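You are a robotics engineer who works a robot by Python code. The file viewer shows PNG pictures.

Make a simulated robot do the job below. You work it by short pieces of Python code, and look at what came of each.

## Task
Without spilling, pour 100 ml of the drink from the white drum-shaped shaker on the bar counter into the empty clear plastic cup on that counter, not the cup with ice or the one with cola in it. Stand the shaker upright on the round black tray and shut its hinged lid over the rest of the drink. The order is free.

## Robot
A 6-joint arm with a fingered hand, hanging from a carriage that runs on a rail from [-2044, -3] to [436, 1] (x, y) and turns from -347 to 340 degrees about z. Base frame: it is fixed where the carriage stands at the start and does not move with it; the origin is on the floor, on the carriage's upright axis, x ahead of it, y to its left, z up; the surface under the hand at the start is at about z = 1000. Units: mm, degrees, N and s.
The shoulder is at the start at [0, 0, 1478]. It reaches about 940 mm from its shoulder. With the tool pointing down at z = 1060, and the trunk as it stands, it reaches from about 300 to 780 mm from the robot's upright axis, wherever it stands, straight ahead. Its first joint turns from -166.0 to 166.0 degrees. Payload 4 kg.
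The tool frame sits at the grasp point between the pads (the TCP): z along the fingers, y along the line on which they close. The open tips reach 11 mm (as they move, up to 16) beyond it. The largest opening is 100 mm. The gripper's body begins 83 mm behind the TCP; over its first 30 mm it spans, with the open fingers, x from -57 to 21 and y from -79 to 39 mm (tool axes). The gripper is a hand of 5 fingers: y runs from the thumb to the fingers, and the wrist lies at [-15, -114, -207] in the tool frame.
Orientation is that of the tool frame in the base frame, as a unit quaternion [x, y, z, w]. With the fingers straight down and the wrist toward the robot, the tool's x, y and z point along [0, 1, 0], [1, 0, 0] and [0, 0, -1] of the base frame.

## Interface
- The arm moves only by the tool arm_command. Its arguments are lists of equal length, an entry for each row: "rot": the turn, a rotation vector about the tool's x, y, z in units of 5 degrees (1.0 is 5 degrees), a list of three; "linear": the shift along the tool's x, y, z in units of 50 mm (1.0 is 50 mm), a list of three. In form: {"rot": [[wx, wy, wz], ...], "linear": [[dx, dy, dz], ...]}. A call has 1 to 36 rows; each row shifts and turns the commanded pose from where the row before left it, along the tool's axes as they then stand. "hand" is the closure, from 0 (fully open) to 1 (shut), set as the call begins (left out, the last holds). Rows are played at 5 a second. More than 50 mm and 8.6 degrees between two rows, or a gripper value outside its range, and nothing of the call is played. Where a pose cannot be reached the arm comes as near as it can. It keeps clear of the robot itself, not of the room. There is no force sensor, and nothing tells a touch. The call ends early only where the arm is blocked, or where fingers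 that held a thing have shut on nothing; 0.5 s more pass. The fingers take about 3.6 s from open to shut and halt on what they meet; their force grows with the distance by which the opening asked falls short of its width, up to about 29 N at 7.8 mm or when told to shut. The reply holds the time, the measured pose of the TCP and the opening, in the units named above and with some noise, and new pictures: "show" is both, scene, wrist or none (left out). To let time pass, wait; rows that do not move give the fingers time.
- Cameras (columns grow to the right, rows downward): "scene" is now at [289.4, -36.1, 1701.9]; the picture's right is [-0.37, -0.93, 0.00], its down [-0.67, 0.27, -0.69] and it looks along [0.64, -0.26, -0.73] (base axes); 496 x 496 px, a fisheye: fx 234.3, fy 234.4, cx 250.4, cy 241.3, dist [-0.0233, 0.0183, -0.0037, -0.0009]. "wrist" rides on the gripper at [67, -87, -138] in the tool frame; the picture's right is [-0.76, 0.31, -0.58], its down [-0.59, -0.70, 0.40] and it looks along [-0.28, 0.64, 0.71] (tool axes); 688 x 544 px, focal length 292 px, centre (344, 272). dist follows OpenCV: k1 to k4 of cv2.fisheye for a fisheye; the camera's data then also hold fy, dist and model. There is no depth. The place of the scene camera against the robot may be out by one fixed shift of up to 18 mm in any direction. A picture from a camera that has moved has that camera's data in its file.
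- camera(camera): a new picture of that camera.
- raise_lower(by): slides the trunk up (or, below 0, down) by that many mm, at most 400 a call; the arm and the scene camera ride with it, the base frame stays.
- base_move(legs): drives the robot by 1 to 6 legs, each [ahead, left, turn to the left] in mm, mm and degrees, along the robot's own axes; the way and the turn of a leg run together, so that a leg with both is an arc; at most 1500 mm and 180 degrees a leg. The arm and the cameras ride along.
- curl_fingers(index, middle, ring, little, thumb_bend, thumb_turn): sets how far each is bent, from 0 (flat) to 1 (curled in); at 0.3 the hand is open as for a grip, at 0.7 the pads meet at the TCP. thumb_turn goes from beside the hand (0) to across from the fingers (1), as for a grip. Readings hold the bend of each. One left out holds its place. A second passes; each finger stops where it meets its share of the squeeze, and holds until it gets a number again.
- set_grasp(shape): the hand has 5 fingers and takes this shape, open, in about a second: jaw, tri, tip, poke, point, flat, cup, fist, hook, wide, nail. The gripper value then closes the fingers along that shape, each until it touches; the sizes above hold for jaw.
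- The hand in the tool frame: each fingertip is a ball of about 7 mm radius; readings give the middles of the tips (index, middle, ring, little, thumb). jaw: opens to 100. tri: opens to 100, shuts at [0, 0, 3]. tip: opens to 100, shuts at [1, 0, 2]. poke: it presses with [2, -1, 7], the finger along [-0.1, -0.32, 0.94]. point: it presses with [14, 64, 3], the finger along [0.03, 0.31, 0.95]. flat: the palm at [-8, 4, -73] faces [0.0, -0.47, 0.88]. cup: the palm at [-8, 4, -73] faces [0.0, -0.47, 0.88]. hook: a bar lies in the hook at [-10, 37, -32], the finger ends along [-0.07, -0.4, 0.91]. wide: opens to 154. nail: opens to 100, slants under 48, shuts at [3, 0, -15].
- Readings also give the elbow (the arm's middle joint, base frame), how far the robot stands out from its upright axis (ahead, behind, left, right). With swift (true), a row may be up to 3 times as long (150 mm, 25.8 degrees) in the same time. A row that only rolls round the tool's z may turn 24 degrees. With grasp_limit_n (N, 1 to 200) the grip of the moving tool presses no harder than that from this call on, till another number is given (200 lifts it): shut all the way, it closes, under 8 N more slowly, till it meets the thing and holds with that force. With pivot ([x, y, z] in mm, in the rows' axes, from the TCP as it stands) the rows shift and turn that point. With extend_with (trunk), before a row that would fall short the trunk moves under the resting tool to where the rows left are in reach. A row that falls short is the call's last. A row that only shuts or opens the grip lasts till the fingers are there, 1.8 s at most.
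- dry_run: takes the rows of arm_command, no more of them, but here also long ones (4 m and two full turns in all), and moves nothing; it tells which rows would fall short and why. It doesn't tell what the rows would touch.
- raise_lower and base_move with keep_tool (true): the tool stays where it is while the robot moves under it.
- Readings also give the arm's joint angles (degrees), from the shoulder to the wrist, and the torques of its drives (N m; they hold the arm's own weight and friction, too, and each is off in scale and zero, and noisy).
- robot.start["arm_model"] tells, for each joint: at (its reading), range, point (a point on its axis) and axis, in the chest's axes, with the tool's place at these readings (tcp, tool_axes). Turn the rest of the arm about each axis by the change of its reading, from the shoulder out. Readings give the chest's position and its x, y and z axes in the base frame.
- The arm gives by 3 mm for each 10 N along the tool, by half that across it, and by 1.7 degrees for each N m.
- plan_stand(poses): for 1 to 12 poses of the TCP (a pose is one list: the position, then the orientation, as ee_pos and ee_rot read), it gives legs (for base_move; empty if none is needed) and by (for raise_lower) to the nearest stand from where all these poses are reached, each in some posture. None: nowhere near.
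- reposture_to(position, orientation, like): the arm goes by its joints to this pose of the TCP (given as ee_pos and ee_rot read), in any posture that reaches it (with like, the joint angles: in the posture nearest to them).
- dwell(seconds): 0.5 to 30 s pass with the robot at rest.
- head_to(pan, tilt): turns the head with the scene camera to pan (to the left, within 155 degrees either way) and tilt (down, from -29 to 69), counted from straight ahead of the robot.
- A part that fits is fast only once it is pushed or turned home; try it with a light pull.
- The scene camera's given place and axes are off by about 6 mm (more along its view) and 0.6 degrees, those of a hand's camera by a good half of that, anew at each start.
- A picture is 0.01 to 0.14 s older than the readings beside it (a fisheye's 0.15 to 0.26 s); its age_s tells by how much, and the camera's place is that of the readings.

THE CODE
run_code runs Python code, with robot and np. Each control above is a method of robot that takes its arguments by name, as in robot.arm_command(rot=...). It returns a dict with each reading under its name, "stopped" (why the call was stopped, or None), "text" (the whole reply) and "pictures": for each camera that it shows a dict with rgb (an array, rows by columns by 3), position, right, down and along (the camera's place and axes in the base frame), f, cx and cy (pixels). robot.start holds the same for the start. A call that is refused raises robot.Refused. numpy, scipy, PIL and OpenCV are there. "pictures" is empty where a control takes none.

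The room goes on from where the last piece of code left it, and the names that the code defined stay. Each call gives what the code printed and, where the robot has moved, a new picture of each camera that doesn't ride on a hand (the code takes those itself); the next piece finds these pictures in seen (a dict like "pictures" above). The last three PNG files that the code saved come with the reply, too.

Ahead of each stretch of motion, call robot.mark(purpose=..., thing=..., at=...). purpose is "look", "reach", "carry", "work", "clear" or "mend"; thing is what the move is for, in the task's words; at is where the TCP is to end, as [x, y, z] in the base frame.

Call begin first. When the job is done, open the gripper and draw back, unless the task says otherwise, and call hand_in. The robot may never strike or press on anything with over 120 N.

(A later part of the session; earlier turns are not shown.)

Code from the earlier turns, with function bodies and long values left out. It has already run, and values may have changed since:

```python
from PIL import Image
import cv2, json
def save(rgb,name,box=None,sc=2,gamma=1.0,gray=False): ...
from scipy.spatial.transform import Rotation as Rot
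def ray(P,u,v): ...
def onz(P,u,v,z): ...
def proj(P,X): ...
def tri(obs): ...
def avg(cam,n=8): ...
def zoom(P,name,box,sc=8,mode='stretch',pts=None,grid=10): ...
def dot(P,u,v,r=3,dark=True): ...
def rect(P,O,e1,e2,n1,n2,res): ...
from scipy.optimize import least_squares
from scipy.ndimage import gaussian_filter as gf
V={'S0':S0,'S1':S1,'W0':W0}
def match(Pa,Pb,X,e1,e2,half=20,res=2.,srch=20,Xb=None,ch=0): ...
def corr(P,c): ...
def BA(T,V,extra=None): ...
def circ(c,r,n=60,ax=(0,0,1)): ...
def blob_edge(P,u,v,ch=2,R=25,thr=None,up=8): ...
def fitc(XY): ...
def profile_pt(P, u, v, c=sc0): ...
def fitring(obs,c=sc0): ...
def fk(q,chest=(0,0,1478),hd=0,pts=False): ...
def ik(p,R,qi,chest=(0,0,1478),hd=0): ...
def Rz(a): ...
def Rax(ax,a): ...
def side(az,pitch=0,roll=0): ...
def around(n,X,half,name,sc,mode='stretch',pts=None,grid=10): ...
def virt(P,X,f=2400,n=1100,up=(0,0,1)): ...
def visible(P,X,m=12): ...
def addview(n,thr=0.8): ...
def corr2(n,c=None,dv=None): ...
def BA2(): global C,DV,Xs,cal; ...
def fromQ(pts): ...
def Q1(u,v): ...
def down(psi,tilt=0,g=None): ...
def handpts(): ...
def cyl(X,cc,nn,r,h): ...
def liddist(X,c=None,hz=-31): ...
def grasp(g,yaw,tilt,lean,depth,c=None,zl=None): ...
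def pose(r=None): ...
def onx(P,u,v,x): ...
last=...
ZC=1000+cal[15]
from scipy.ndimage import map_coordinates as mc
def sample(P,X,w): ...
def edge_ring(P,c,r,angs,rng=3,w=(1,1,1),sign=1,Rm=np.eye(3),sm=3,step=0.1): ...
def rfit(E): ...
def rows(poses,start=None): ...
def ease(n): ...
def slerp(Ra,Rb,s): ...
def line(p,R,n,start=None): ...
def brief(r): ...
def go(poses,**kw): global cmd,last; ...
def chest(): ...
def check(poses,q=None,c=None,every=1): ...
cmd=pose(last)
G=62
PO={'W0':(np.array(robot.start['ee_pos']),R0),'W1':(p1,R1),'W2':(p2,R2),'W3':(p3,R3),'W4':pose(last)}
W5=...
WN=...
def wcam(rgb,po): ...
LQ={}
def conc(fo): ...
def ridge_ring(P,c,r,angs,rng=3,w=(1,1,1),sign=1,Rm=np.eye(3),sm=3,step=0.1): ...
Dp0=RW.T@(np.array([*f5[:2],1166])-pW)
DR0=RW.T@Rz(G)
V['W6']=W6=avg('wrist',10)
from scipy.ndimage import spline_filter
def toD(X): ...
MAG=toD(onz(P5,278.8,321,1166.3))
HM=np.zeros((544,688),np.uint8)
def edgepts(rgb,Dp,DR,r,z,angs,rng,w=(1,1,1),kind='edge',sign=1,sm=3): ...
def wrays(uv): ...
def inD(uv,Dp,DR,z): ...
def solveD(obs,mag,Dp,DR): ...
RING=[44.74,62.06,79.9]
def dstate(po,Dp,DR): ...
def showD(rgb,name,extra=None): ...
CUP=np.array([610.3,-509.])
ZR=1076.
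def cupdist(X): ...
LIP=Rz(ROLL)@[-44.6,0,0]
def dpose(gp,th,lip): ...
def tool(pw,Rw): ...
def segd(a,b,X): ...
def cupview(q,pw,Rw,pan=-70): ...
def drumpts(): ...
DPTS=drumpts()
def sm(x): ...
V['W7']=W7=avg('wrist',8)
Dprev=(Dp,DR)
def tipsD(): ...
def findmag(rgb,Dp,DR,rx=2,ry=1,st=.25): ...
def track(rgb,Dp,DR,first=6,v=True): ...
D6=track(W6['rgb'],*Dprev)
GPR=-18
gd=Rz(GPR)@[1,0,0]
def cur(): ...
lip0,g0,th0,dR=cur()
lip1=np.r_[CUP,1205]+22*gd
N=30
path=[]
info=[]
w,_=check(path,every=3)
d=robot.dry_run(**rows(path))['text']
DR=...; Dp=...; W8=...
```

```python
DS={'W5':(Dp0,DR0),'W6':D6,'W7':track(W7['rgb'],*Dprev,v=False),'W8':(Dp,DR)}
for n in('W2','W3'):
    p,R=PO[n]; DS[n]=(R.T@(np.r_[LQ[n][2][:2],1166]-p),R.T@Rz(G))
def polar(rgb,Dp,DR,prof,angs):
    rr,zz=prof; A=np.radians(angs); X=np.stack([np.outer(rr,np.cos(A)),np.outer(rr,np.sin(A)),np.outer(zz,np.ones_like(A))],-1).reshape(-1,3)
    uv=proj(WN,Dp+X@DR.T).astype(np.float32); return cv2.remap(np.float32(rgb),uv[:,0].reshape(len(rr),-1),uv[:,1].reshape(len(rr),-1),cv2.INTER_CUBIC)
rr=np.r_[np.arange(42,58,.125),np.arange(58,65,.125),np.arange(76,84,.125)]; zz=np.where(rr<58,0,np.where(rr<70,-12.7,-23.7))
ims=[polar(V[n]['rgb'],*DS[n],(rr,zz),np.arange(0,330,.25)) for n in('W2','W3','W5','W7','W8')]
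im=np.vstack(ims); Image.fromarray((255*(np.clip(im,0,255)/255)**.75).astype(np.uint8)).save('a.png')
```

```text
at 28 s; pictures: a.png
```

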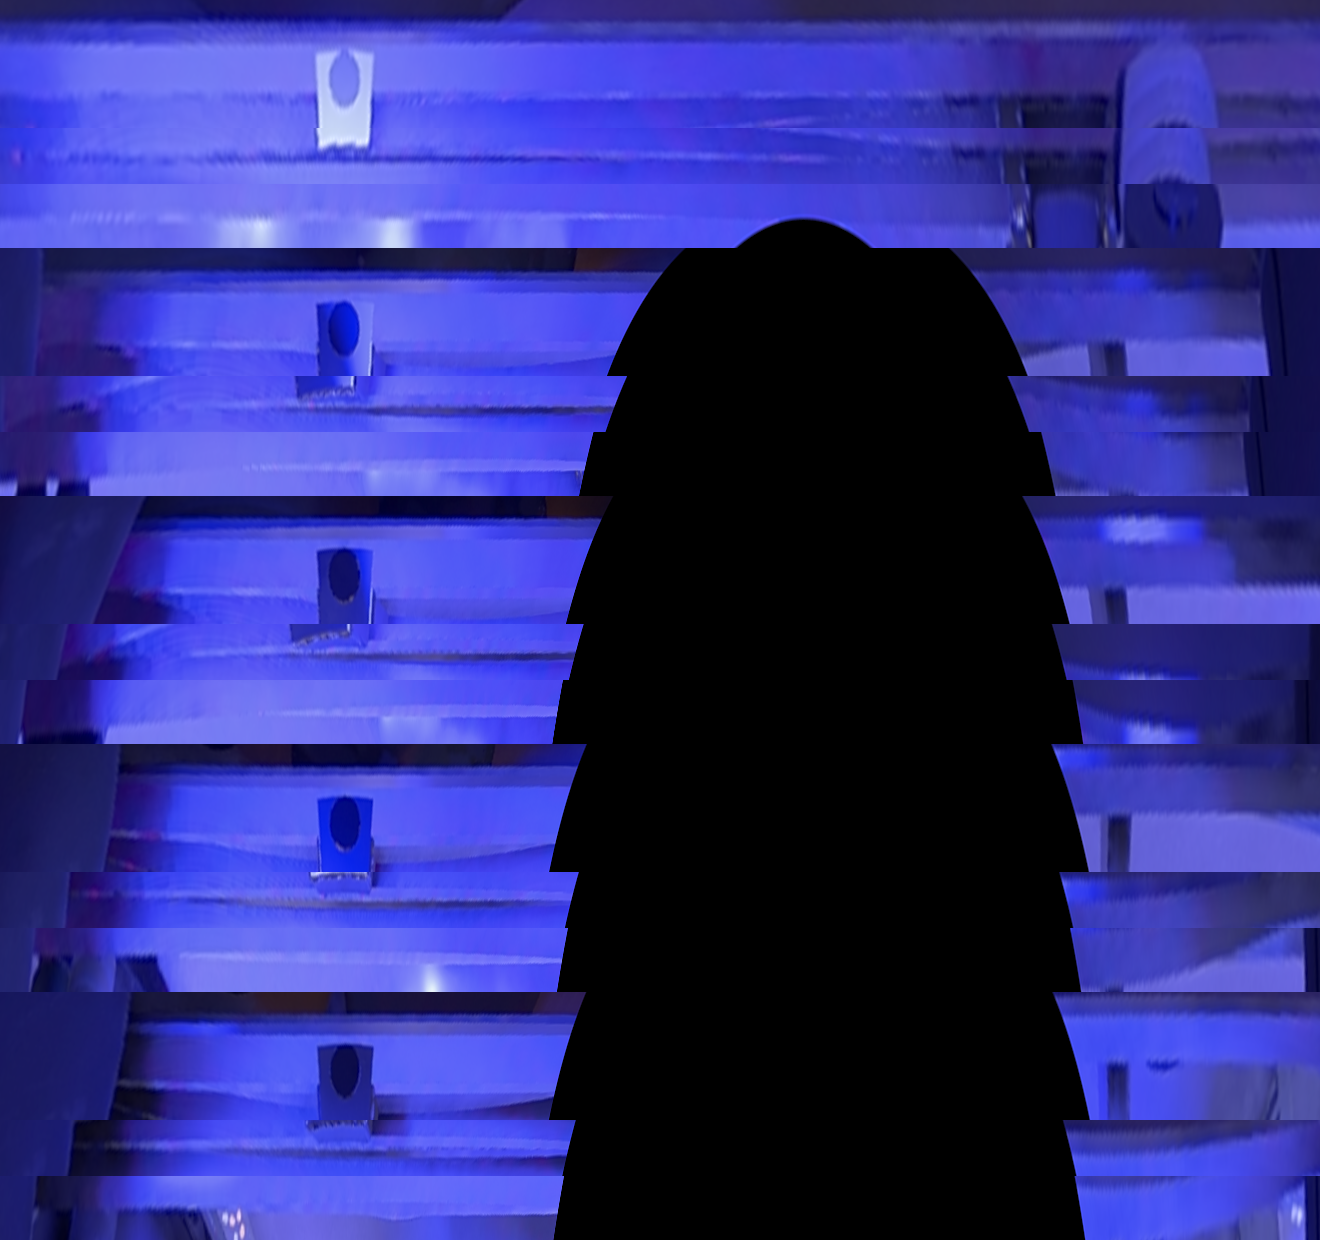

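```python
RB=44.5
def hit(uv,Dp,DR,H):
    o=DR.T@(WN['position']-Dp); d=wrays(np.atleast_2d(uv))@DR
    a=(d[:,:2]**2).sum(1);b=d[:,:2]@o[:2];c=o[:2]@o[:2]-RB**2
    t=(-b+np.sqrt(np.clip(b*b-a*c,0,None)))/a; t=np.minimum(t,(-H-o[2])/d[:,2]); return o+d*t[:,None]
_gx,_gy=np.meshgrid(np.arange(-45,45,.25)+.125,np.arange(-45,45,.25)+.125); _m=np.hypot(_gx,_gy)<RB; _gx=_gx[_m];_gy=_gy[_m]
def vol(up,h,H): return np.clip((h-up[0]*_gx-up[1]*_gy)/up[2]+H,0,H).sum()*.0625/1000
from scipy.optimize import brentq
def level(up,Vv,H): return brentq(lambda h:vol(up,h,H)-Vv,-200,50)
def wetline(up,h,H,n=180):
    a=np.linspace(0,2*np.pi,n,endpoint=False);x=RB*np.cos(a);y=RB*np.sin(a);z=(h-up[0]*x-up[1]*y)/up[2]
    wall=np.c_[x,y,z][(z>-H+3)&(z<0)]; corner=np.c_[x,y,0*z-H][z<-H-2.5/max(up[2],.1)]
    y=np.arange(-44,44,1.5);x=(h+up[2]*H-up[1]*y)/up[0]; bot=np.c_[x,y,0*y-H][np.hypot(x,y)<RB-2]
    return wall,bot,corner
def seeing(X,Dp,DR):
    if not len(X): return np.zeros(0,bool)
    uv=proj(WN,Dp+X@DR.T); ok=(np.hypot(*inD(uv,Dp,DR,0)[:,:2].T)<43.2)&(uv[:,1]<538)&(uv.min(1)>3)&(uv[:,0]<680)
    ok[ok]=HM[uv[ok,1].astype(int),uv[ok,0].astype(int)]==0; return ok
def snap(rgb,X,dX,Dp,DR,rng,sign=1,w=(1,.5,0)):
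    ok=seeing(X,Dp,DR)
    if not ok.any(): return np.zeros((0,2))
    X=X[ok];dX=dX[ok]; uv=proj(WN,Dp+X@DR.T); tn=proj(WN,Dp+(X+.1*dX[:,0])@DR.T)-uv; ou=proj(WN,Dp+(X+.1*dX[:,1])@DR.T)-uv
    tn/=np.linalg.norm(tn,axis=1)[:,None]; nn=np.c_[-tn[:,1],tn[:,0]]; nn*=np.sign((nn*ou).sum(1))[:,None]
    g=spline_filter(np.array(rgb,float)@np.array(w,float)); ss=np.arange(-rng,rng+.01,.1); out=[]
    for p,t,n_ in zip(uv,tn,nn):
        L=p+np.outer(ss,n_); inside=np.hypot(*inD(L,Dp,DR,0)[:,:2].T)<43.8
        s=sum(mc(g,(L+k*t).T[::-1],order=3,prefilter=False,mode='nearest') for k in(-1,0,1)); ds=np.gradient(gf(s,5)); ds=np.abs(ds) if sign==0 else ds*sign; ds[~inside]=-1e9
        out.append(L[ds.argmax()])
    return np.array(out)
def liqobs(rgb,Rt,Dp,DR,h,H,rng):
    up=(Rt@DR).T@[0,0,1]; wall,bot,cor=wetline(up,h,H)
    def rad(X): return np.c_[X[:,:2]/RB,0*X[:,0]]
    tw=np.cross(rad(wall),up); a=snap(rgb,wall,np.stack([tw,np.tile([0,0,1.],(len(wall),1))],1),Dp,DR,rng)
    b=snap(rgb,bot,np.tile([np.cross(up,[0,0,1]),[up[0],up[1],0]],(len(bot),1,1)),Dp,DR,rng,w=(1,1,1))
    c=snap(rgb,cor,np.stack([np.cross(rad(cor),[0,0,1]),rad(cor)],1),Dp,DR,rng,sign=0,w=(1,.5,-1))
    return a,b,c
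def lipobs(rgb,Dp,DR): 
    return np.vstack([edgepts(rgb,Dp,DR,RING[0],0,range(10,180,2),1.),edgepts(rgb,Dp,DR,RING[0],0,range(220,350,2),1.3,w=(.3,.3,1))]),findmag(rgb,Dp,DR)
def resid(x,H,Rt,Dp,DR,lo,mg,a,b,c):
    p=Dp+x[:3];R=DR@Rot.from_rotvec(np.radians(x[3:6])).as_matrix();h=x[6]; up=(Rt@R).T@[0,0,1]
    r=[(np.hypot(*inD(lo,p,R,0)[:,:2].T)-RING[0])/.06,(inD(mg,p,R,MAG[2])[0,:2]-MAG[:2])/.15]
    o=R.T@(WN['position']-p)
    if len(a): r.append((hit(a,p,R,400)@up-h)/.2)
    if len(b): r.append((inD(b,p,R,-H)@up-h)/.2)
    if len(c): r.append((np.hypot(*inD(c,p,R,-H)[:,:2].T)-RB)/.25)
    r.append(x[3:6]/1.0)
    return np.concatenate(r)
def measure(rgb,Rt,Dp,DR,Vg,H,freeH=False,first=7,v=True):
    h=level((Rt@DR).T@[0,0,1],Vg,H)
    for rng in(first,2.5,2):
        lo,mg=lipobs(rgb,Dp,DR); a,b,c=liqobs(rgb,Rt,Dp,DR,h,H,rng)
        f=lambda x:np.r_[resid(x,x[7] if freeH else H,Rt,Dp,DR,lo,mg,a,b,c),(x[7]-H)/20]
        s=least_squares(f,np.r_[np.zeros(6),h,H],loss='soft_l1'); s=least_squares(f,s.x,loss='cauchy',f_scale=1.5); x=s.x
        Dp=Dp+x[:3];DR=DR@Rot.from_rotvec(np.radians(x[3:6])).as_matrix();h=x[6];H=x[7]
    up=(Rt@DR).T@[0,0,1]; Vv=vol(up,h,H); head=h+RB*np.hypot(up[0],up[1])
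    if v: print('V %.1f H %.1f tilt %.2f head %.2f n'%(Vv,H,np.degrees(np.arccos(up[2])),head),len(a),len(b),len(c),'med',np.median(np.abs(s.fun)).round(2),'inl',np.mean(np.abs(s.fun)<2.5).round(2),'rot',np.degrees(Rot.from_matrix(DR0.T@DR).as_rotvec()),Dp)
    return dict(Dp=Dp,DR=DR,h=h,H=H,V=Vv,up=up,pts=np.vstack([a,b,c]),head=head)
print(hit(np.array([(278.5,381.5),(277,367.)]),Dp,DR,400))
M8=measure(W8['rgb'],PO['W8'][1],Dp,DR,190,152,True)
for H in(150,153,156):
    print('H',H,'V0',np.pi*RB**2*(H-121)/1000)
    for n in('W3','W5','W6','W7','W8'): measure(V[n]['rgb'],PO[n][1],*DS[n],np.pi*RB**2*(H-121)/1000,H)
zoom(dict(rgb=W8['rgb']*[4,6,3]),'c.png',(180,320,440,544),5,None,grid=20,pts=np.vstack([M8['pts']]))
```

```text
[[  31.36  -31.58 -162.58]
 [  38.87  -21.67 -163.09]]
V 205.0 H 156.1 tilt 48.83 head -48.24 n 59 6 5 med 0.87 inl 0.84 rot [ 2.73 -7.97  0.68] [ -1.12 -69.33 -39.13]
H 150 V0 180.41302671586445
V 182.8 H 150.0 tilt 0.22 head -120.44 n 76 0 0 med 0.08 inl 0.84 rot [ 0.21 -0.07 -0.15] [  2.45 -58.1  -27.69]
V 177.5 H 150.0 tilt 0.07 head -121.43 n 62 0 0 med 0.48 inl 0.84 rot [-0.03 -0.06 -0.03] [ -1.68 -61.11 -50.11]
V 156.9 H 150.0 tilt 11.05 head -113.94 n 82 0 0 med 1.63 inl 0.62 rot [  0.6  -10.9   -1.54] [  3.05 -70.43 -35.26]
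V 176.1 H 150.0 tilt 18.61 head -101.14 n 71 0 0 med 1.8 inl 0.56 rot [ 2.5  -9.96  1.29] [ -0.14 -70.39 -37.05]
V 174.5 H 150.0 tilt 48.71 head -48.28 n 55 11 13 med 1.12 inl 0.82 rot [ 2.81 -7.84  0.8 ] [ -1.03 -69.29 -39.32]
H 153 V0 199.076443272678
V 201.5 H 153.0 tilt 0.22 head -120.44 n 76 0 0 med 0.08 inl 0.84 rot [ 0.21 -0.07 -0.15] [  2.45 -58.1  -27.69]
V 196.1 H 153.0 tilt 0.07 head -121.43 n 62 0 0 med 0.48 inl 0.84 rot [-0.03 -0.06 -0.03] [ -1.68 -61.11 -50.11]
V 175.4 H 153.0 tilt 11.05 head -113.97 n 82 0 0 med 1.59 inl 0.62 rot [  0.59 -10.9   -1.54] [  3.05 -70.43 -35.25]
V 194.6 H 153.0 tilt 18.60 head -101.17 n 71 0 0 med 1.8 inl 0.56 rot [ 2.49 -9.95  1.29] [ -0.15 -70.38 -37.04]
V 196.5 H 153.0 tilt 48.70 head -47.49 n 58 7 7 med 1.06 inl 0.75 rot [ 3.12 -7.8   1.17] [ -0.79 -69.11 -39.73]
H 156 V0 217.73985982949156
V 220.2 H 156.0 tilt 0.22 head -120.44 n 76 0 0 med 0.08 inl 0.84 rot [ 0.21 -0.07 -0.15] [  2.45 -58.1  -27.69]
V 214.9 H 156.0 tilt 0.07 head -121.41 n 62 0 0 med 0.47 inl 0.84 rot [-0.03 -0.06 -0.03] [ -1.68 -61.11 -50.11]
V 194.4 H 156.0 tilt 11.05 head -113.91 n 82 0 0 med 1.64 inl 0.6 rot [  0.62 -10.9   -1.54] [  3.06 -70.43 -35.27]
V 213.3 H 156.0 tilt 18.60 head -101.17 n 71 0 0 med 1.8 inl 0.56 rot [ 2.49 -9.95  1.29] [ -0.15 -70.38 -37.04]
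V 204.7 H 156.0 tilt 48.80 head -48.26 n 60 5 5 med 1.02 inl 0.82 rot [ 2.74 -7.94  0.72] [ -1.1  -69.3  -39.17]
at 28 s; pictures: c.png
```

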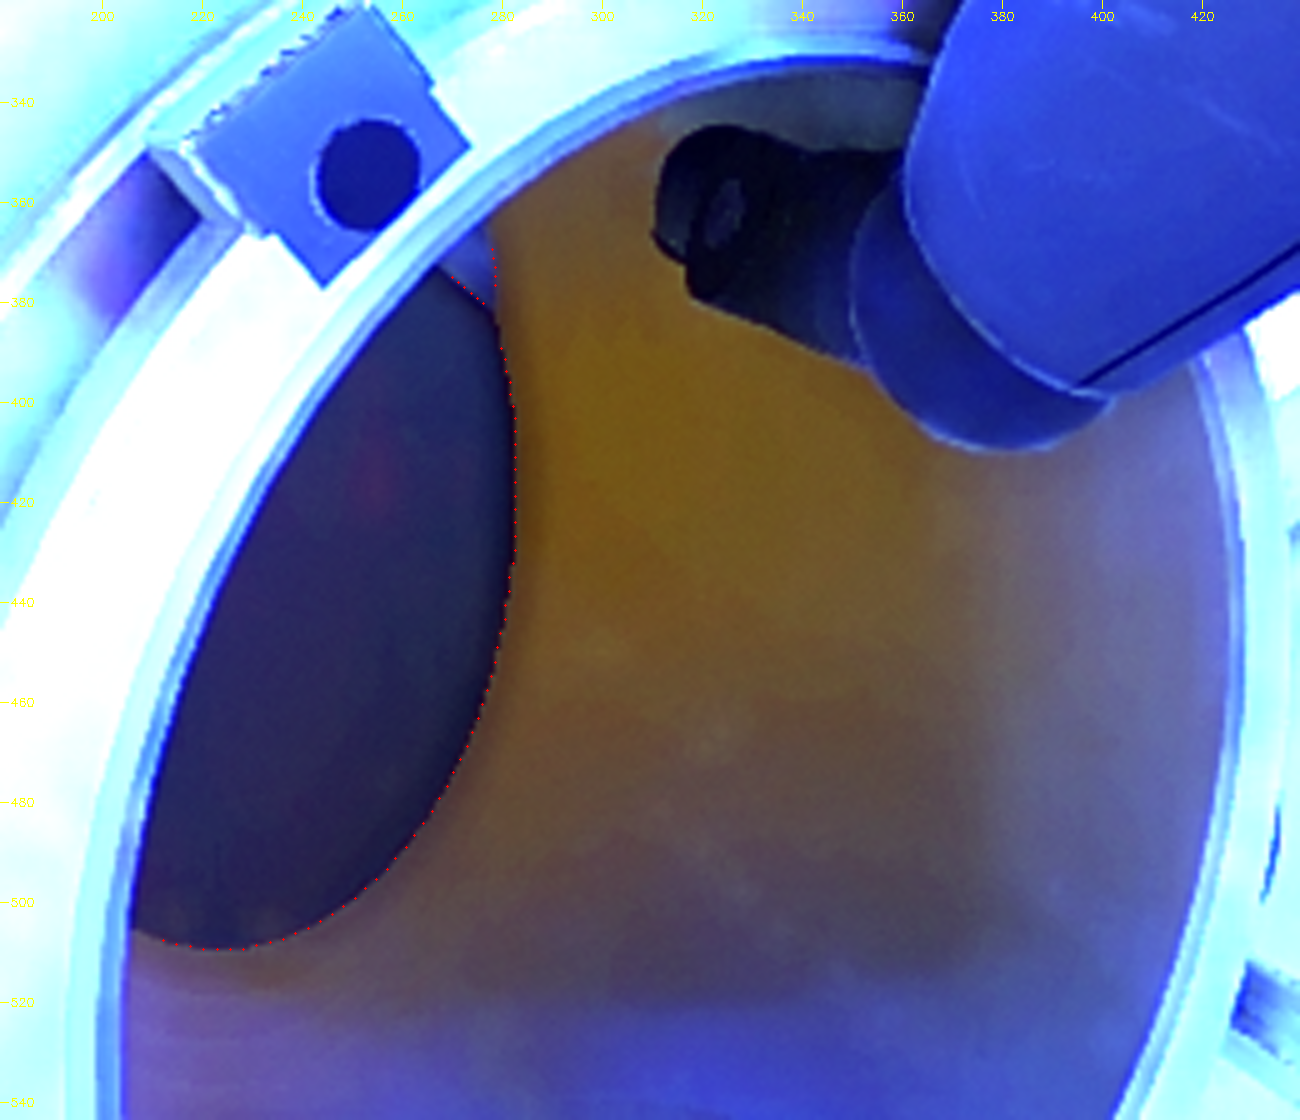

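```python
addview('S6');addview('S4');BA2()
Dp,DR=M8['Dp'],M8['DR']; pw,Rw=dstate(PO['W8'],Dp,DR)
around('S6',pw,22,'a.png',22,'gamma',pts=circ([0,0,0],44.7,60)@Rw.T+pw,grid=5)
around('S6',[*CUP,1040],22,'b.png',22,'stretch',pts=np.vstack([circ([*CUP,ZR],45.5,30),circ([*CUP,ZC],31.5,30)]),grid=5)
around('S3',[*CUP,1040],22,'c.png',22,'stretch',pts=np.vstack([circ([*CUP,ZR],45.5,30),circ([*CUP,ZC],31.5,30)]),grid=5)
for th in(66,68,70,72,73,74,75,76,77,78,79,80,81,82):
    up=np.array([np.sin(np.radians(th)),0,np.cos(np.radians(th))]); print(th,round(vol(up,-RB*up[0],156),1),round(level(up,210,156)+RB*up[0],1))
```

```text
S6 tracks 24
S4 tracks 23
cal [ 2.03  0.48  7.38  0.63  0.32  0.17  4.93 -6.62 -7.06 -0.23  0.56  0.86  0.   -0.12  0.2   4.41] 
sd [1.15 2.57 3.21 0.07 0.1  0.12 2.74 2.32 4.21 1.35 1.51 2.6  0.11 0.09 0.12 2.61] rms 0.3048129564720037 1.5854992060817408
[[ 605.12  -13.1  1004.26]
 [ 606.24 -264.42 1004.57]
 [ 610.24 -509.78 1004.42]
 [ 636.02  541.68 1004.42]]
mouth [ 655.76 -524.37 1242.27] tilt 48.83 toward az 163.7; low side in drum 185.4 lowest 1050.5
66 366.9 -13.8
68 325.4 -10.2
70 284.7 -6.6
72 245.3 -3.1
73 226.2 -1.4
74 207.4 0.2
75 189.2 1.8
76 171.3 3.4
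77 154.0 5.0
78 137.2 6.5
79 121.0 8.1
80 105.4 9.6
81 90.5 11.1
82 76.2 12.6
at 28 s; pictures: a.png, b.png, c.png
```

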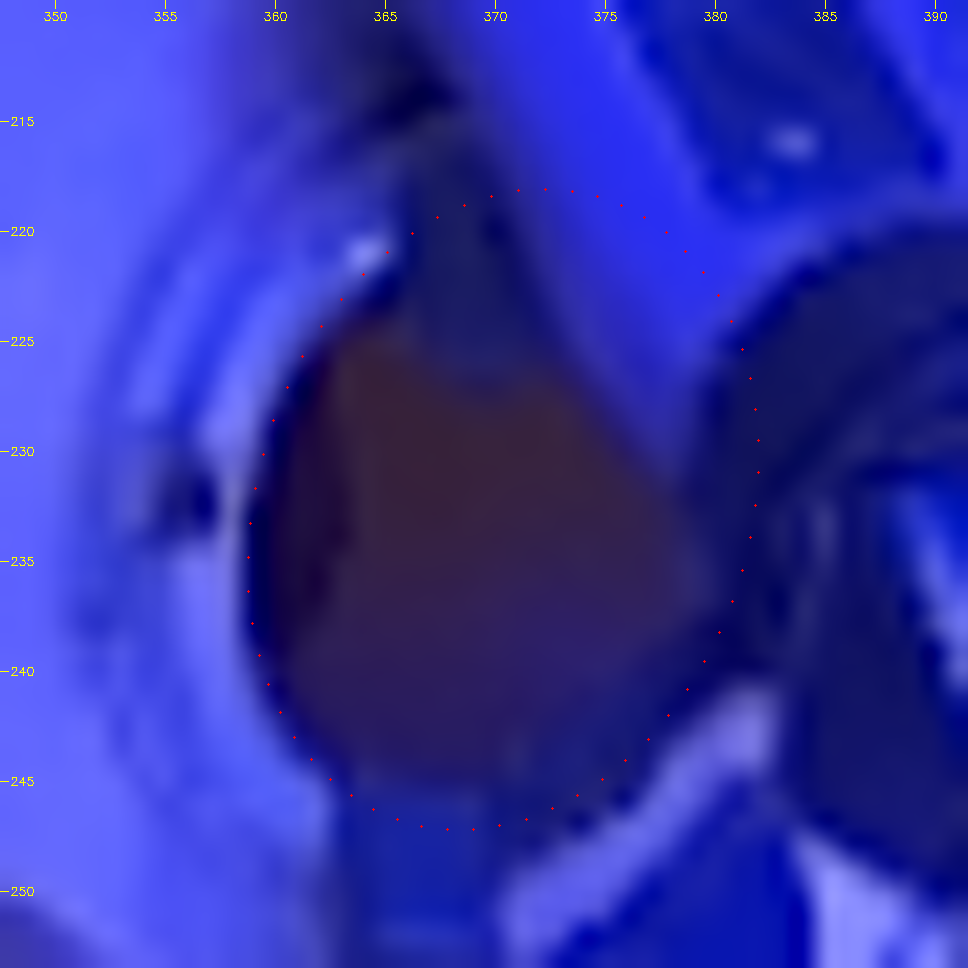

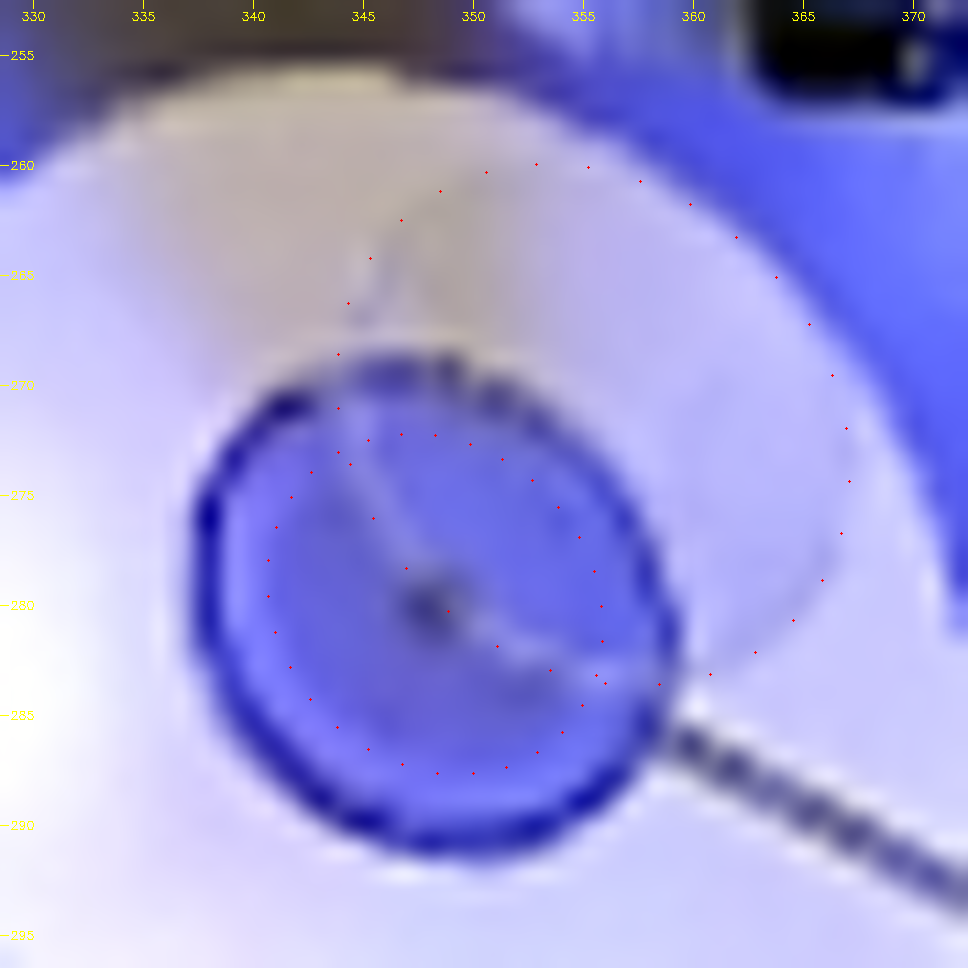

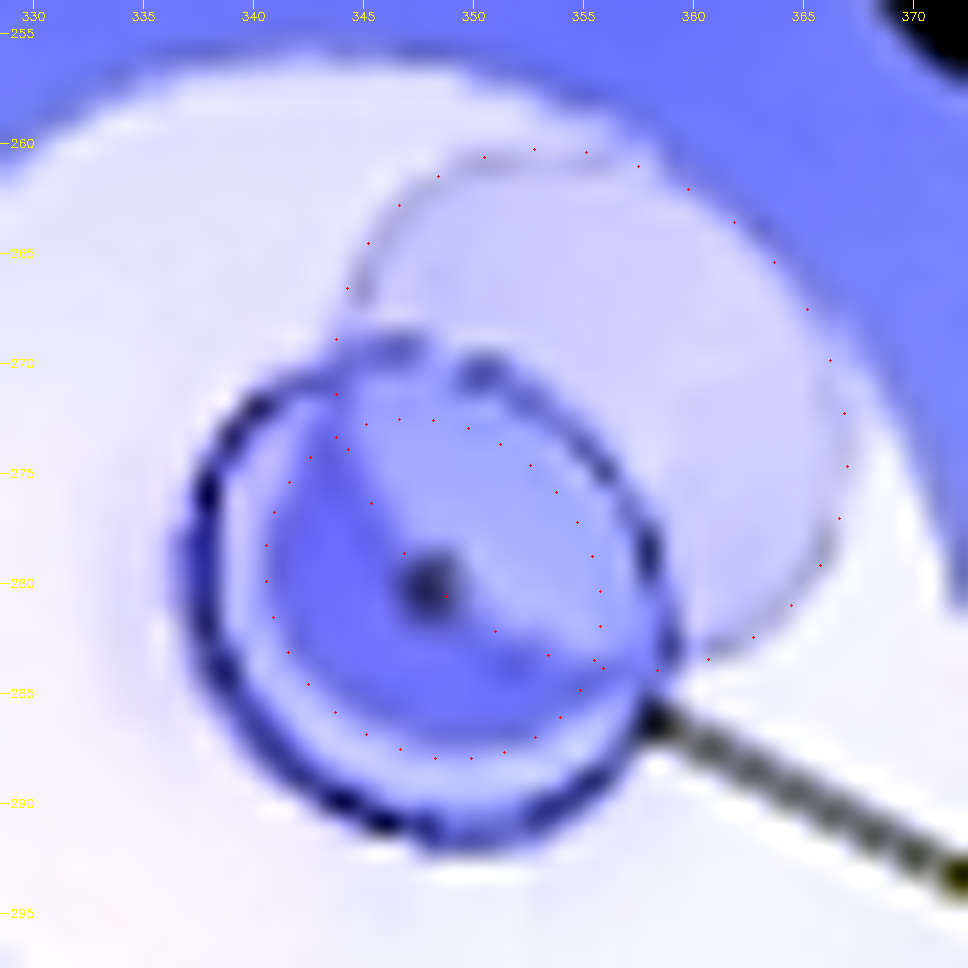

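```python
CUP=np.array([611.,-510.]); GPR=-17; gd=Rz(GPR)@[1,0,0]; ROLL=5.5; LIP=Rz(ROLL)@[-44.6,0,0]
def tiltpath(th1,back,z,N,gp1=None,prof=ease):
    gp1=GPR if gp1 is None else gp1
    lip0,g0,th0,dR=cur(); lip1=np.r_[CUP,z]+back*(Rz(gp1)@[1,0,0]); path=[];info=[]
    for s in prof(N):
        lip=lip0+(lip1-lip0)*s; Rw_=dpose(g0+(gp1-g0)*s,th0+(th1-th0)*s,lip)[1]@Rot.from_rotvec(dR*(1-s)).as_matrix(); pw_=lip-Rw_@LIP
        path.append(tool(pw_,Rw_)); X=DPTS@Rw_.T+pw_; info.append((round(cupdist(X)),round(X[:,2].min()-ZC)))
    w,q=check(path,every=0); print('from',lip0,round(th0,2),'min clear cup,counter',np.min(info,0),'ik',round(w,2),q.round())
    assert w<1 and np.min(info)>=7
    return path
MS=[]
def look(Vg,freeH=False,pics=True,n=8):
    global Dp,DR,pw,Rw,Wn,Sn
    Wn=avg('wrist',n); po=pose(last)
    a,b=track(Wn['rgb'],Dp,DR); M=measure(Wn['rgb'],po[1],a,b,Vg,HH,freeH); Dp,DR=M['Dp'],M['DR']; pw,Rw=dstate(po,Dp,DR); tipsD()
    l=pw+Rw@LIP; print('lip back,side,z',Rz(GPR).T@(l-[*CUP,0]))
    Sn=avg('scene',n); k='S_%d'%len(MS); V[k]=Sn
    M.update(rgb=Wn['rgb'],po=po,S=k,t=last['time_s']); MS.append(M)
    if pics:
        around(k,[630,-510,1090],45,'b.png',11,'gamma',pts=np.vstack([circ([*CUP,ZR],44.5,30),l]))
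        zoom(dict(rgb=Wn['rgb']*[4,6,3]),'c.png',(180,310,450,544),4,None,grid=20,pts=M['pts'])
    return M
HH=156
path=tiltpath(70,13,1153,14)
robot.mark(purpose='work',thing='pour the drink from the shaker into the empty clear plastic cup',at=path[-1][0].round().tolist())
r=go(path+[path[-1]]*3); M=look(208,True)
```

```text
from [ 628.01 -515.49 1209.84] 49.06 min clear cup,counter [22 28] ik 0.0 [ 64.  32.   0.  61. -43.   3.  -7.]
{'stopped': None, 'time_s': 31.6, 'ee_pos': [705.6, -539.2, 1229.2], 'opening': 25.5, 'bend': [0.56, 0.57, 0.62, 0.59, 0.59, 1.0], 'joint angles': [64.5, 32.0, 0.0, 60.0, -43.0, 3.2, -7.8], 'joint torques': [-0.13, 27.59, 0.21, 14.04, 0.22, 3.88, 0.08], 'elbow': [302.9, -207.5, 1272.8], 'chest position': [204.0, 0.3, 1566.5]}
err [ 0.07 -1.12 -2.97] [ 0.04  0.12 -0.03]
["joints allow a turn about the tool's z of: [170.0, -40.0]"]
track n 135 inl 0.81 med 0.098 Dp [ -2.72 -66.56 -41.86] rot vs start [ 1.89 -4.54 -0.05]
V 191.2 H 159.4 tilt 66.43 head -16.34 n 33 8 19 med 0.48 inl 0.83 rot [ 2.17 -4.56  0.22] [ -2.57 -66.48 -42.22]
mouth [ 636.71 -519.64 1196.34] tilt 66.43 toward az 162.7; low side in drum 185.9 lowest 1027.0
tips r,az,z [[82.5, 12.1, -61.5], [82.7, 0.4, -58.0], [83.9, -10.3, -52.7], [94.7, -17.0, -39.6], [37.3, 6.4, -51.9]]
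lip back,side,z [   9.57   -1.3  1155.46]
at 32 s; pictures: scene, b.png, c.png
```

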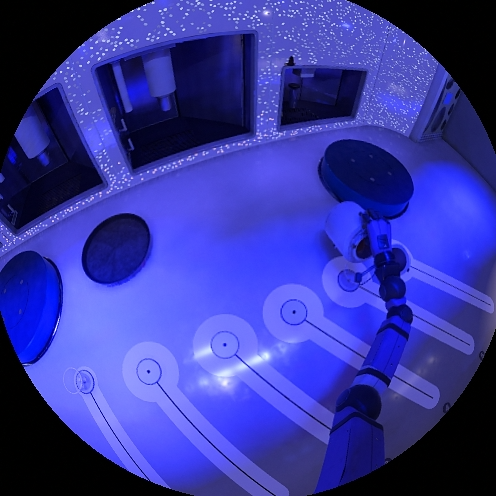

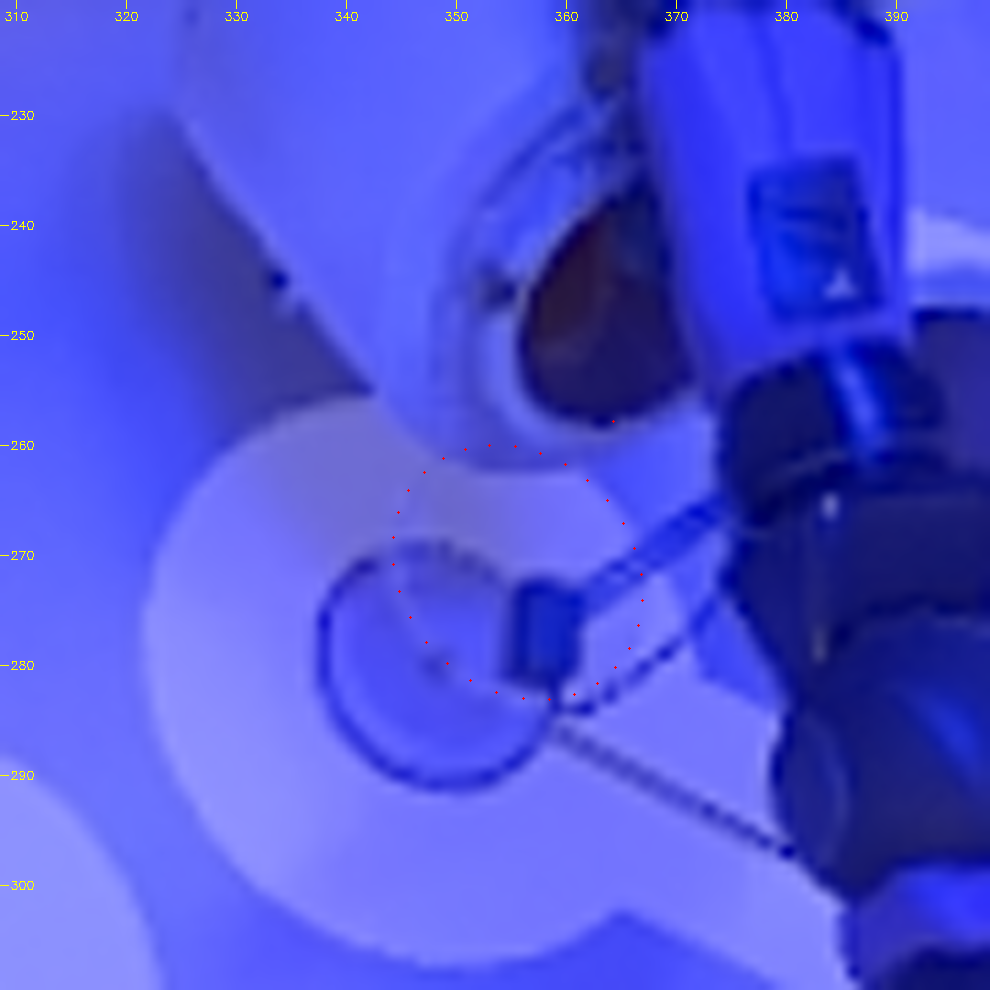

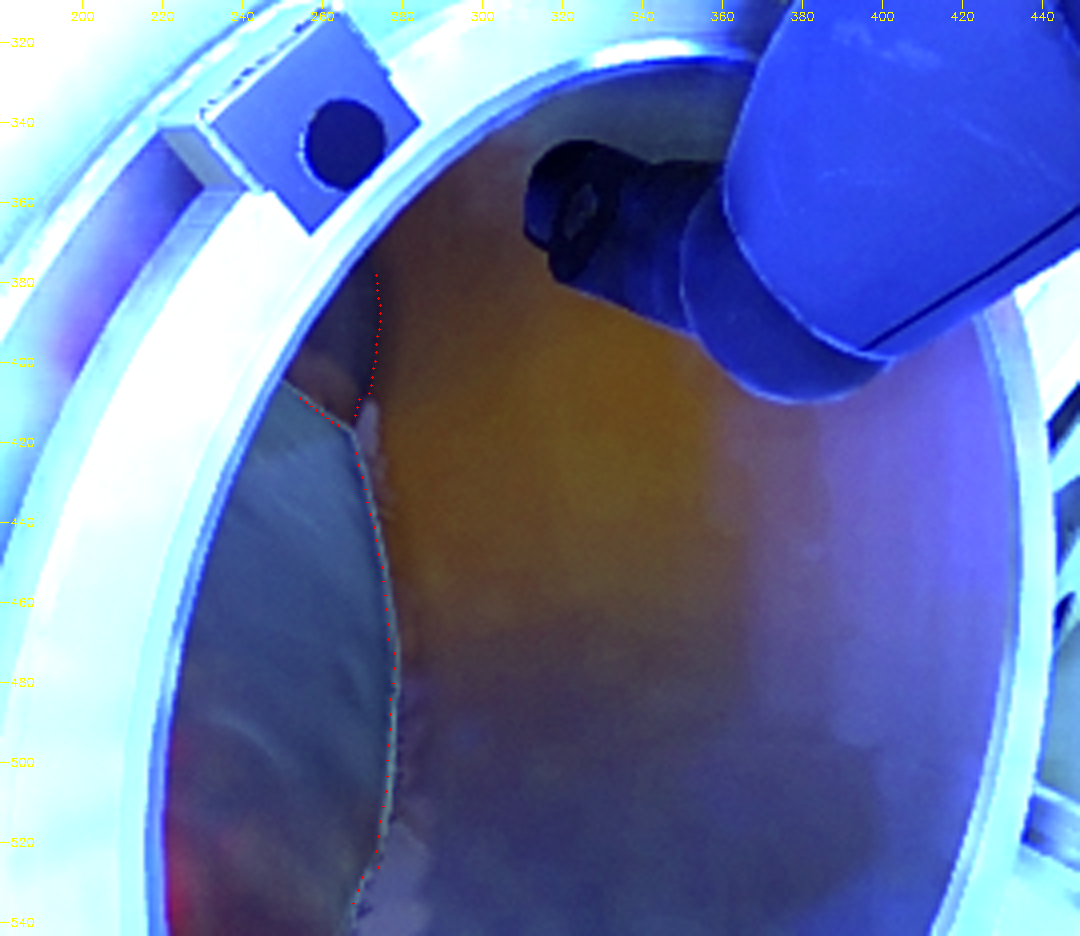

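```python
SG=[-1]
def liqobs(rgb,Rt,Dp,DR,h,H,rng):
    up=(Rt@DR).T@[0,0,1]; wall,bot,cor=wetline(up,h,H,360)
    def rad(X): return np.c_[X[:,:2]/RB,0*X[:,0]]
    w=(1,.5,0) if SG[0]>0 else (0,1,0)
    tw=np.cross(rad(wall),up); a=snap(rgb,wall,np.stack([tw,np.tile([0,0,1.],(len(wall),1))],1),Dp,DR,rng,SG[0],w)
    b=snap(rgb,bot,np.tile([np.cross(up,[0,0,1]),[up[0],up[1],0]],(len(bot),1,1)),Dp,DR,rng,SG[0],w)
    c=snap(rgb,cor,np.stack([np.cross(rad(cor),[0,0,1]),rad(cor)],1),Dp,DR,min(rng,4),sign=1,w=(1,.5,-.7))
    return a,b,c
for H in(154,156,158): m=measure(Wn['rgb'],M['po'][1],Dp,DR,205,H,first=4)
m=measure(Wn['rgb'],M['po'][1],Dp,DR,205,156,True,first=4)
X=np.vstack(wetline(m['up'],m['h'],m['H'],360))
zoom(dict(rgb=Wn['rgb']*[5,7,3]),'c.png',(220,355,320,544),8,None,grid=20,pts=m['pts'])
zoom(dict(rgb=Wn['rgb']*[5,7,3]),'b.png',(220,355,320,544),8,None,grid=20,pts=proj(WN,m['Dp']+X@m['DR'].T))
showD(Wn['rgb'],'a.png')
```

```text
V 198.8 H 154.0 tilt 65.79 head -14.59 n 65 9 39 med 1.17 inl 0.81 rot [ 2.59 -3.88  0.9 ] [ -1.92 -66.29 -43.35]
V 199.0 H 156.0 tilt 65.81 head -15.34 n 66 9 39 med 1.18 inl 0.74 rot [ 2.22 -3.94  0.89] [ -2.05 -66.02 -42.93]
V 200.6 H 158.0 tilt 66.31 head -15.04 n 66 9 38 med 0.8 inl 0.79 rot [ 2.21 -4.43  0.53] [ -2.51 -66.5  -42.37]
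V 195.7 H 151.6 tilt 65.67 head -14.14 n 63 9 38 med 1.02 inl 0.73 rot [ 2.93 -3.72  0.97] [ -1.73 -66.5  -43.82]
at 32 s; pictures: c.png, b.png, a.png
```

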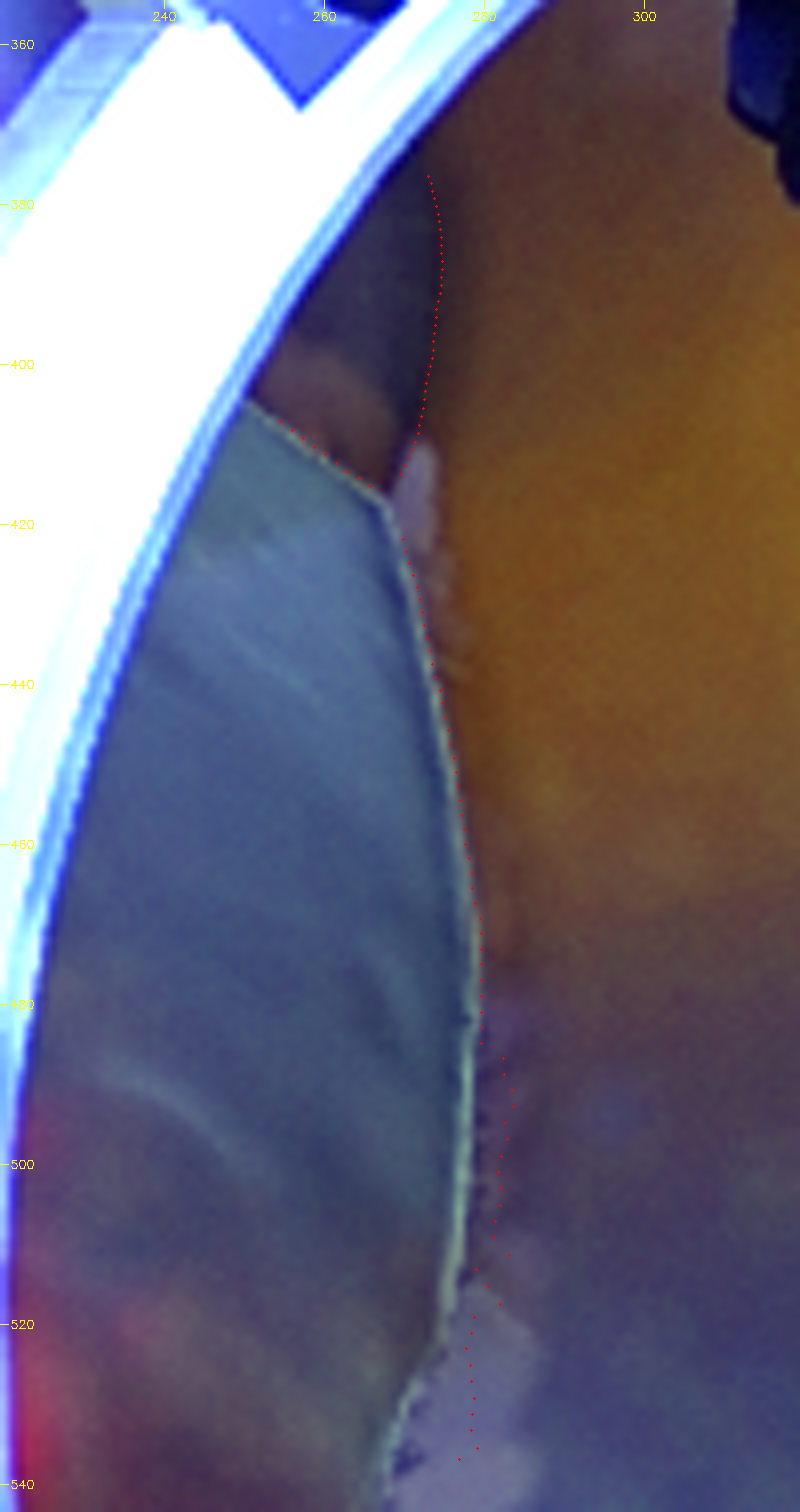

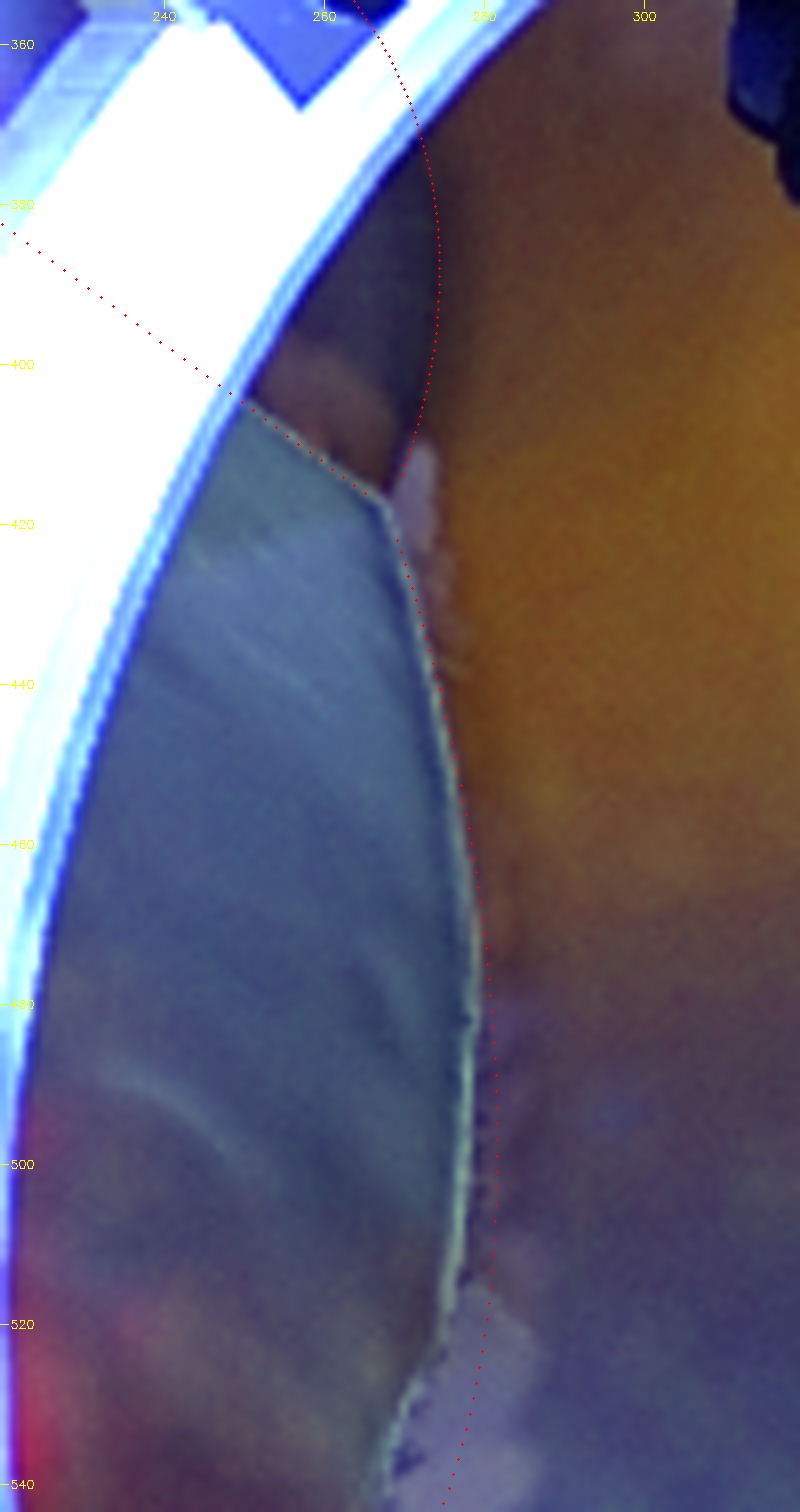

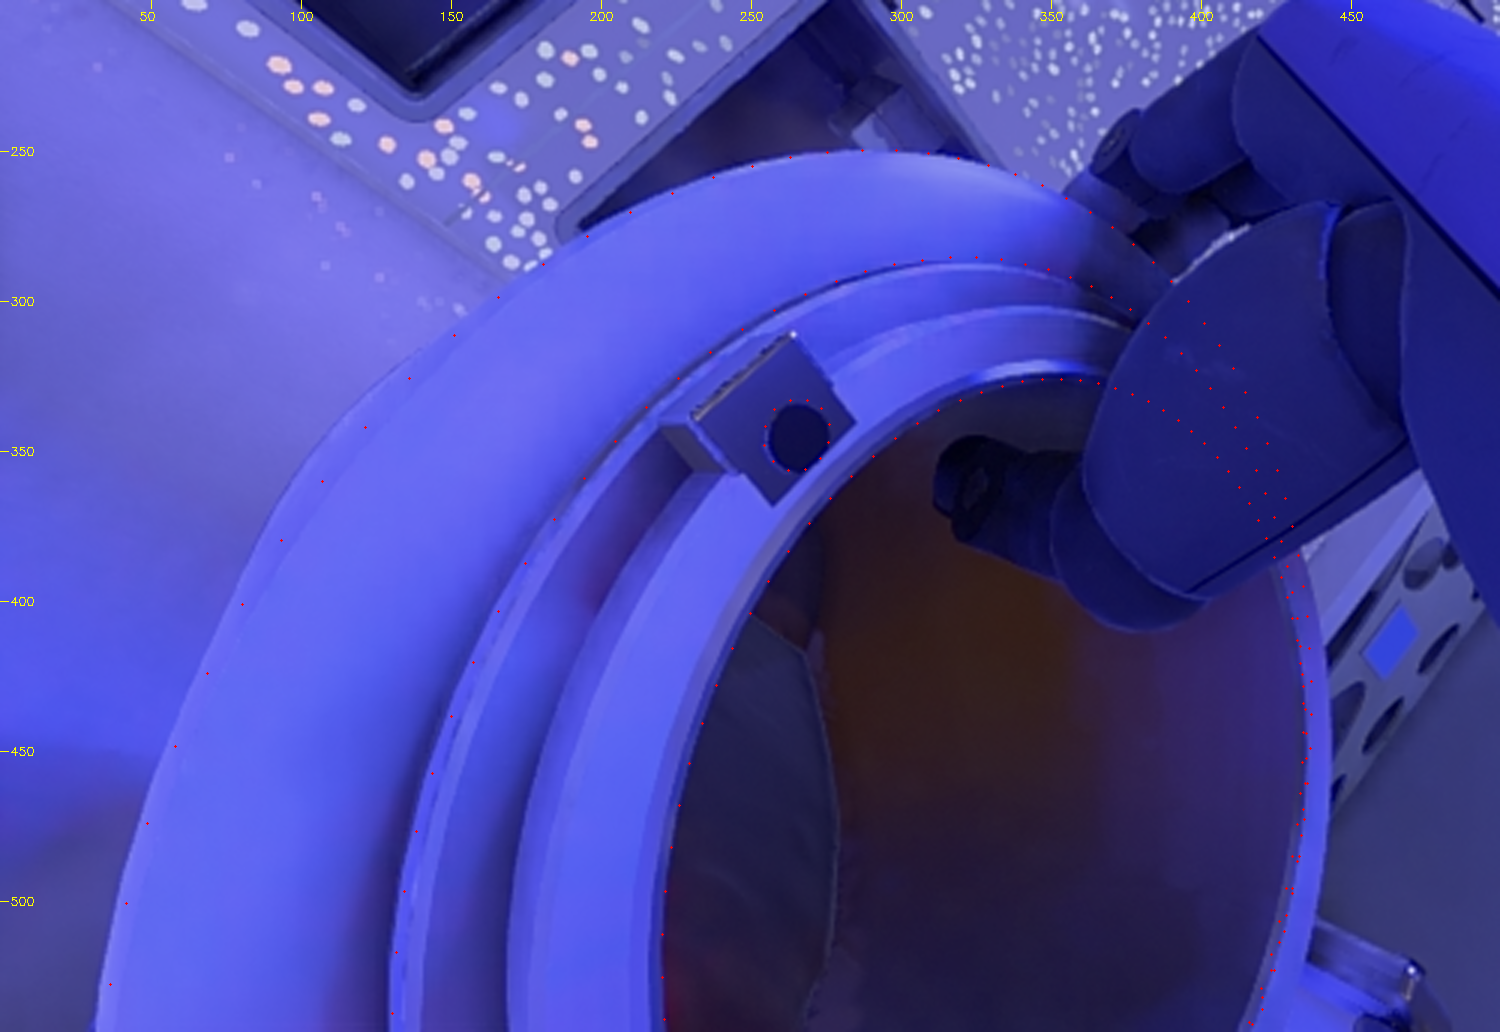

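```python
HH=154
m=measure(Wn['rgb'],M['po'][1],Dp,DR,200,HH,first=4); Dp,DR=m['Dp'],m['DR']
from scipy.interpolate import PchipInterpolator as PC
lip0,g0,th0,dR=cur(); print(lip0,g0,th0,np.degrees(dR))
lip1=np.r_[CUP,1134]+18*gd
thf=PC([-1,0,7,24,26,27],[th0,th0,73.5,79.6,79.9,79.9]); path=[];info=[]
for i in range(1,27):
    s=sm(i/9); lip=lip0+(lip1-lip0)*s-[0,0,3*i/26]; th=float(thf(i))
    Rw_=dpose(g0+(GPR-g0)*s,th,lip)[1]@Rot.from_rotvec(dR*(1-s)).as_matrix(); pw_=lip-Rw_@LIP
    path.append(tool(pw_,Rw_)); X=DPTS@Rw_.T+pw_; info.append((round(cupdist(X)),round(X[:,2].min()-ZC)))
w,q=check(path,every=0); d=robot.dry_run(**rows(path))['text']; print(np.min(info,0),w,q,d)
assert w<1 and np.min(info)>=9 and d.startswith('every')
robot.mark(purpose='work',thing='pour 100 ml into the empty clear plastic cup',at=path[-1][0].round().tolist())
r=go(path,show='both'); PF=r['pictures']
last=robot.dwell(seconds=1.5)
PG={c:robot.camera(camera=c)['pictures'][c] for c in('scene','wrist')}
zoom(dict(rgb=np.hstack([P['scene']['rgb'][230:300,325:395] for P in(PF,PG)])),'a.png',(0,0,140,70),10,'gamma',grid=0)
M=look(140,n=4)
```

```text
V 198.8 H 154.0 tilt 65.79 head -14.58 n 65 9 39 med 1.09 inl 0.8 rot [ 2.59 -3.88  0.9 ] [ -1.92 -66.29 -43.35]
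[ 618.77 -512.33 1159.08] -16.68541257015089 65.91795620826623 [ 0.   -0.    0.02]
[11 18] 4.706549745664723e-11 [ 65.41  34.52   0.    43.37 -47.18  27.29 -17.37] every row is in reach
fingertips at the last pose, as now bent (base frame): [[709.0, -534.0, 1243.0], [701.0, -548.0, 1243.0], [690.0, -561.0, 1243.0], [675.0, -571.0, 1251.0], [690.0, -538.0, 1200.0]]
{'stopped': None, 'time_s': 37.7, 'ee_pos': [694.0, -536.7, 1221.7], 'opening': 27.0, 'bend': [0.57, 0.58, 0.62, 0.59, 0.59, 1.0], 'joint angles': [65.6, 35.0, 0.0, 42.3, -47.6, 27.5, -17.6], 'joint torques': [0.25, 27.52, 0.31, 12.64, -0.9, 3.88, -0.01], 'elbow': [305.0, -222.0, 1283.0], 'chest position': [204.0, 0.3, 1566.5]}
err [-1.38 -1.13 -2.09] [0.37 0.15 0.18]
["joints allow a turn about the tool's z of: [160.0, -10.0]"]
track n 139 inl 0.8 med 0.095 Dp [ -2.93 -63.01 -46.35] rot vs start [ 1.51  0.27 -0.21]
V 173.0 H 154.0 tilt 74.64 head -1.57 n 39 1 51 med 1.15 inl 0.8 rot [1.7  1.06 1.03] [ -2.03 -62.48 -47.48]
mouth [ 631.86 -516.85 1177.88] tilt 74.64 toward az 162.9; low side in drum 185.7 lowest 1024.7
tips r,az,z [[82.5, 10.9, -58.0], [84.0, -1.5, -54.4], [84.4, -12.6, -47.0], [94.7, -18.9, -35.6], [37.4, 2.7, -53.5]]
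lip back,side,z [  10.14   -0.29 1134.87]
at 43 s; pictures: scene, a.png, b.png, c.png
```

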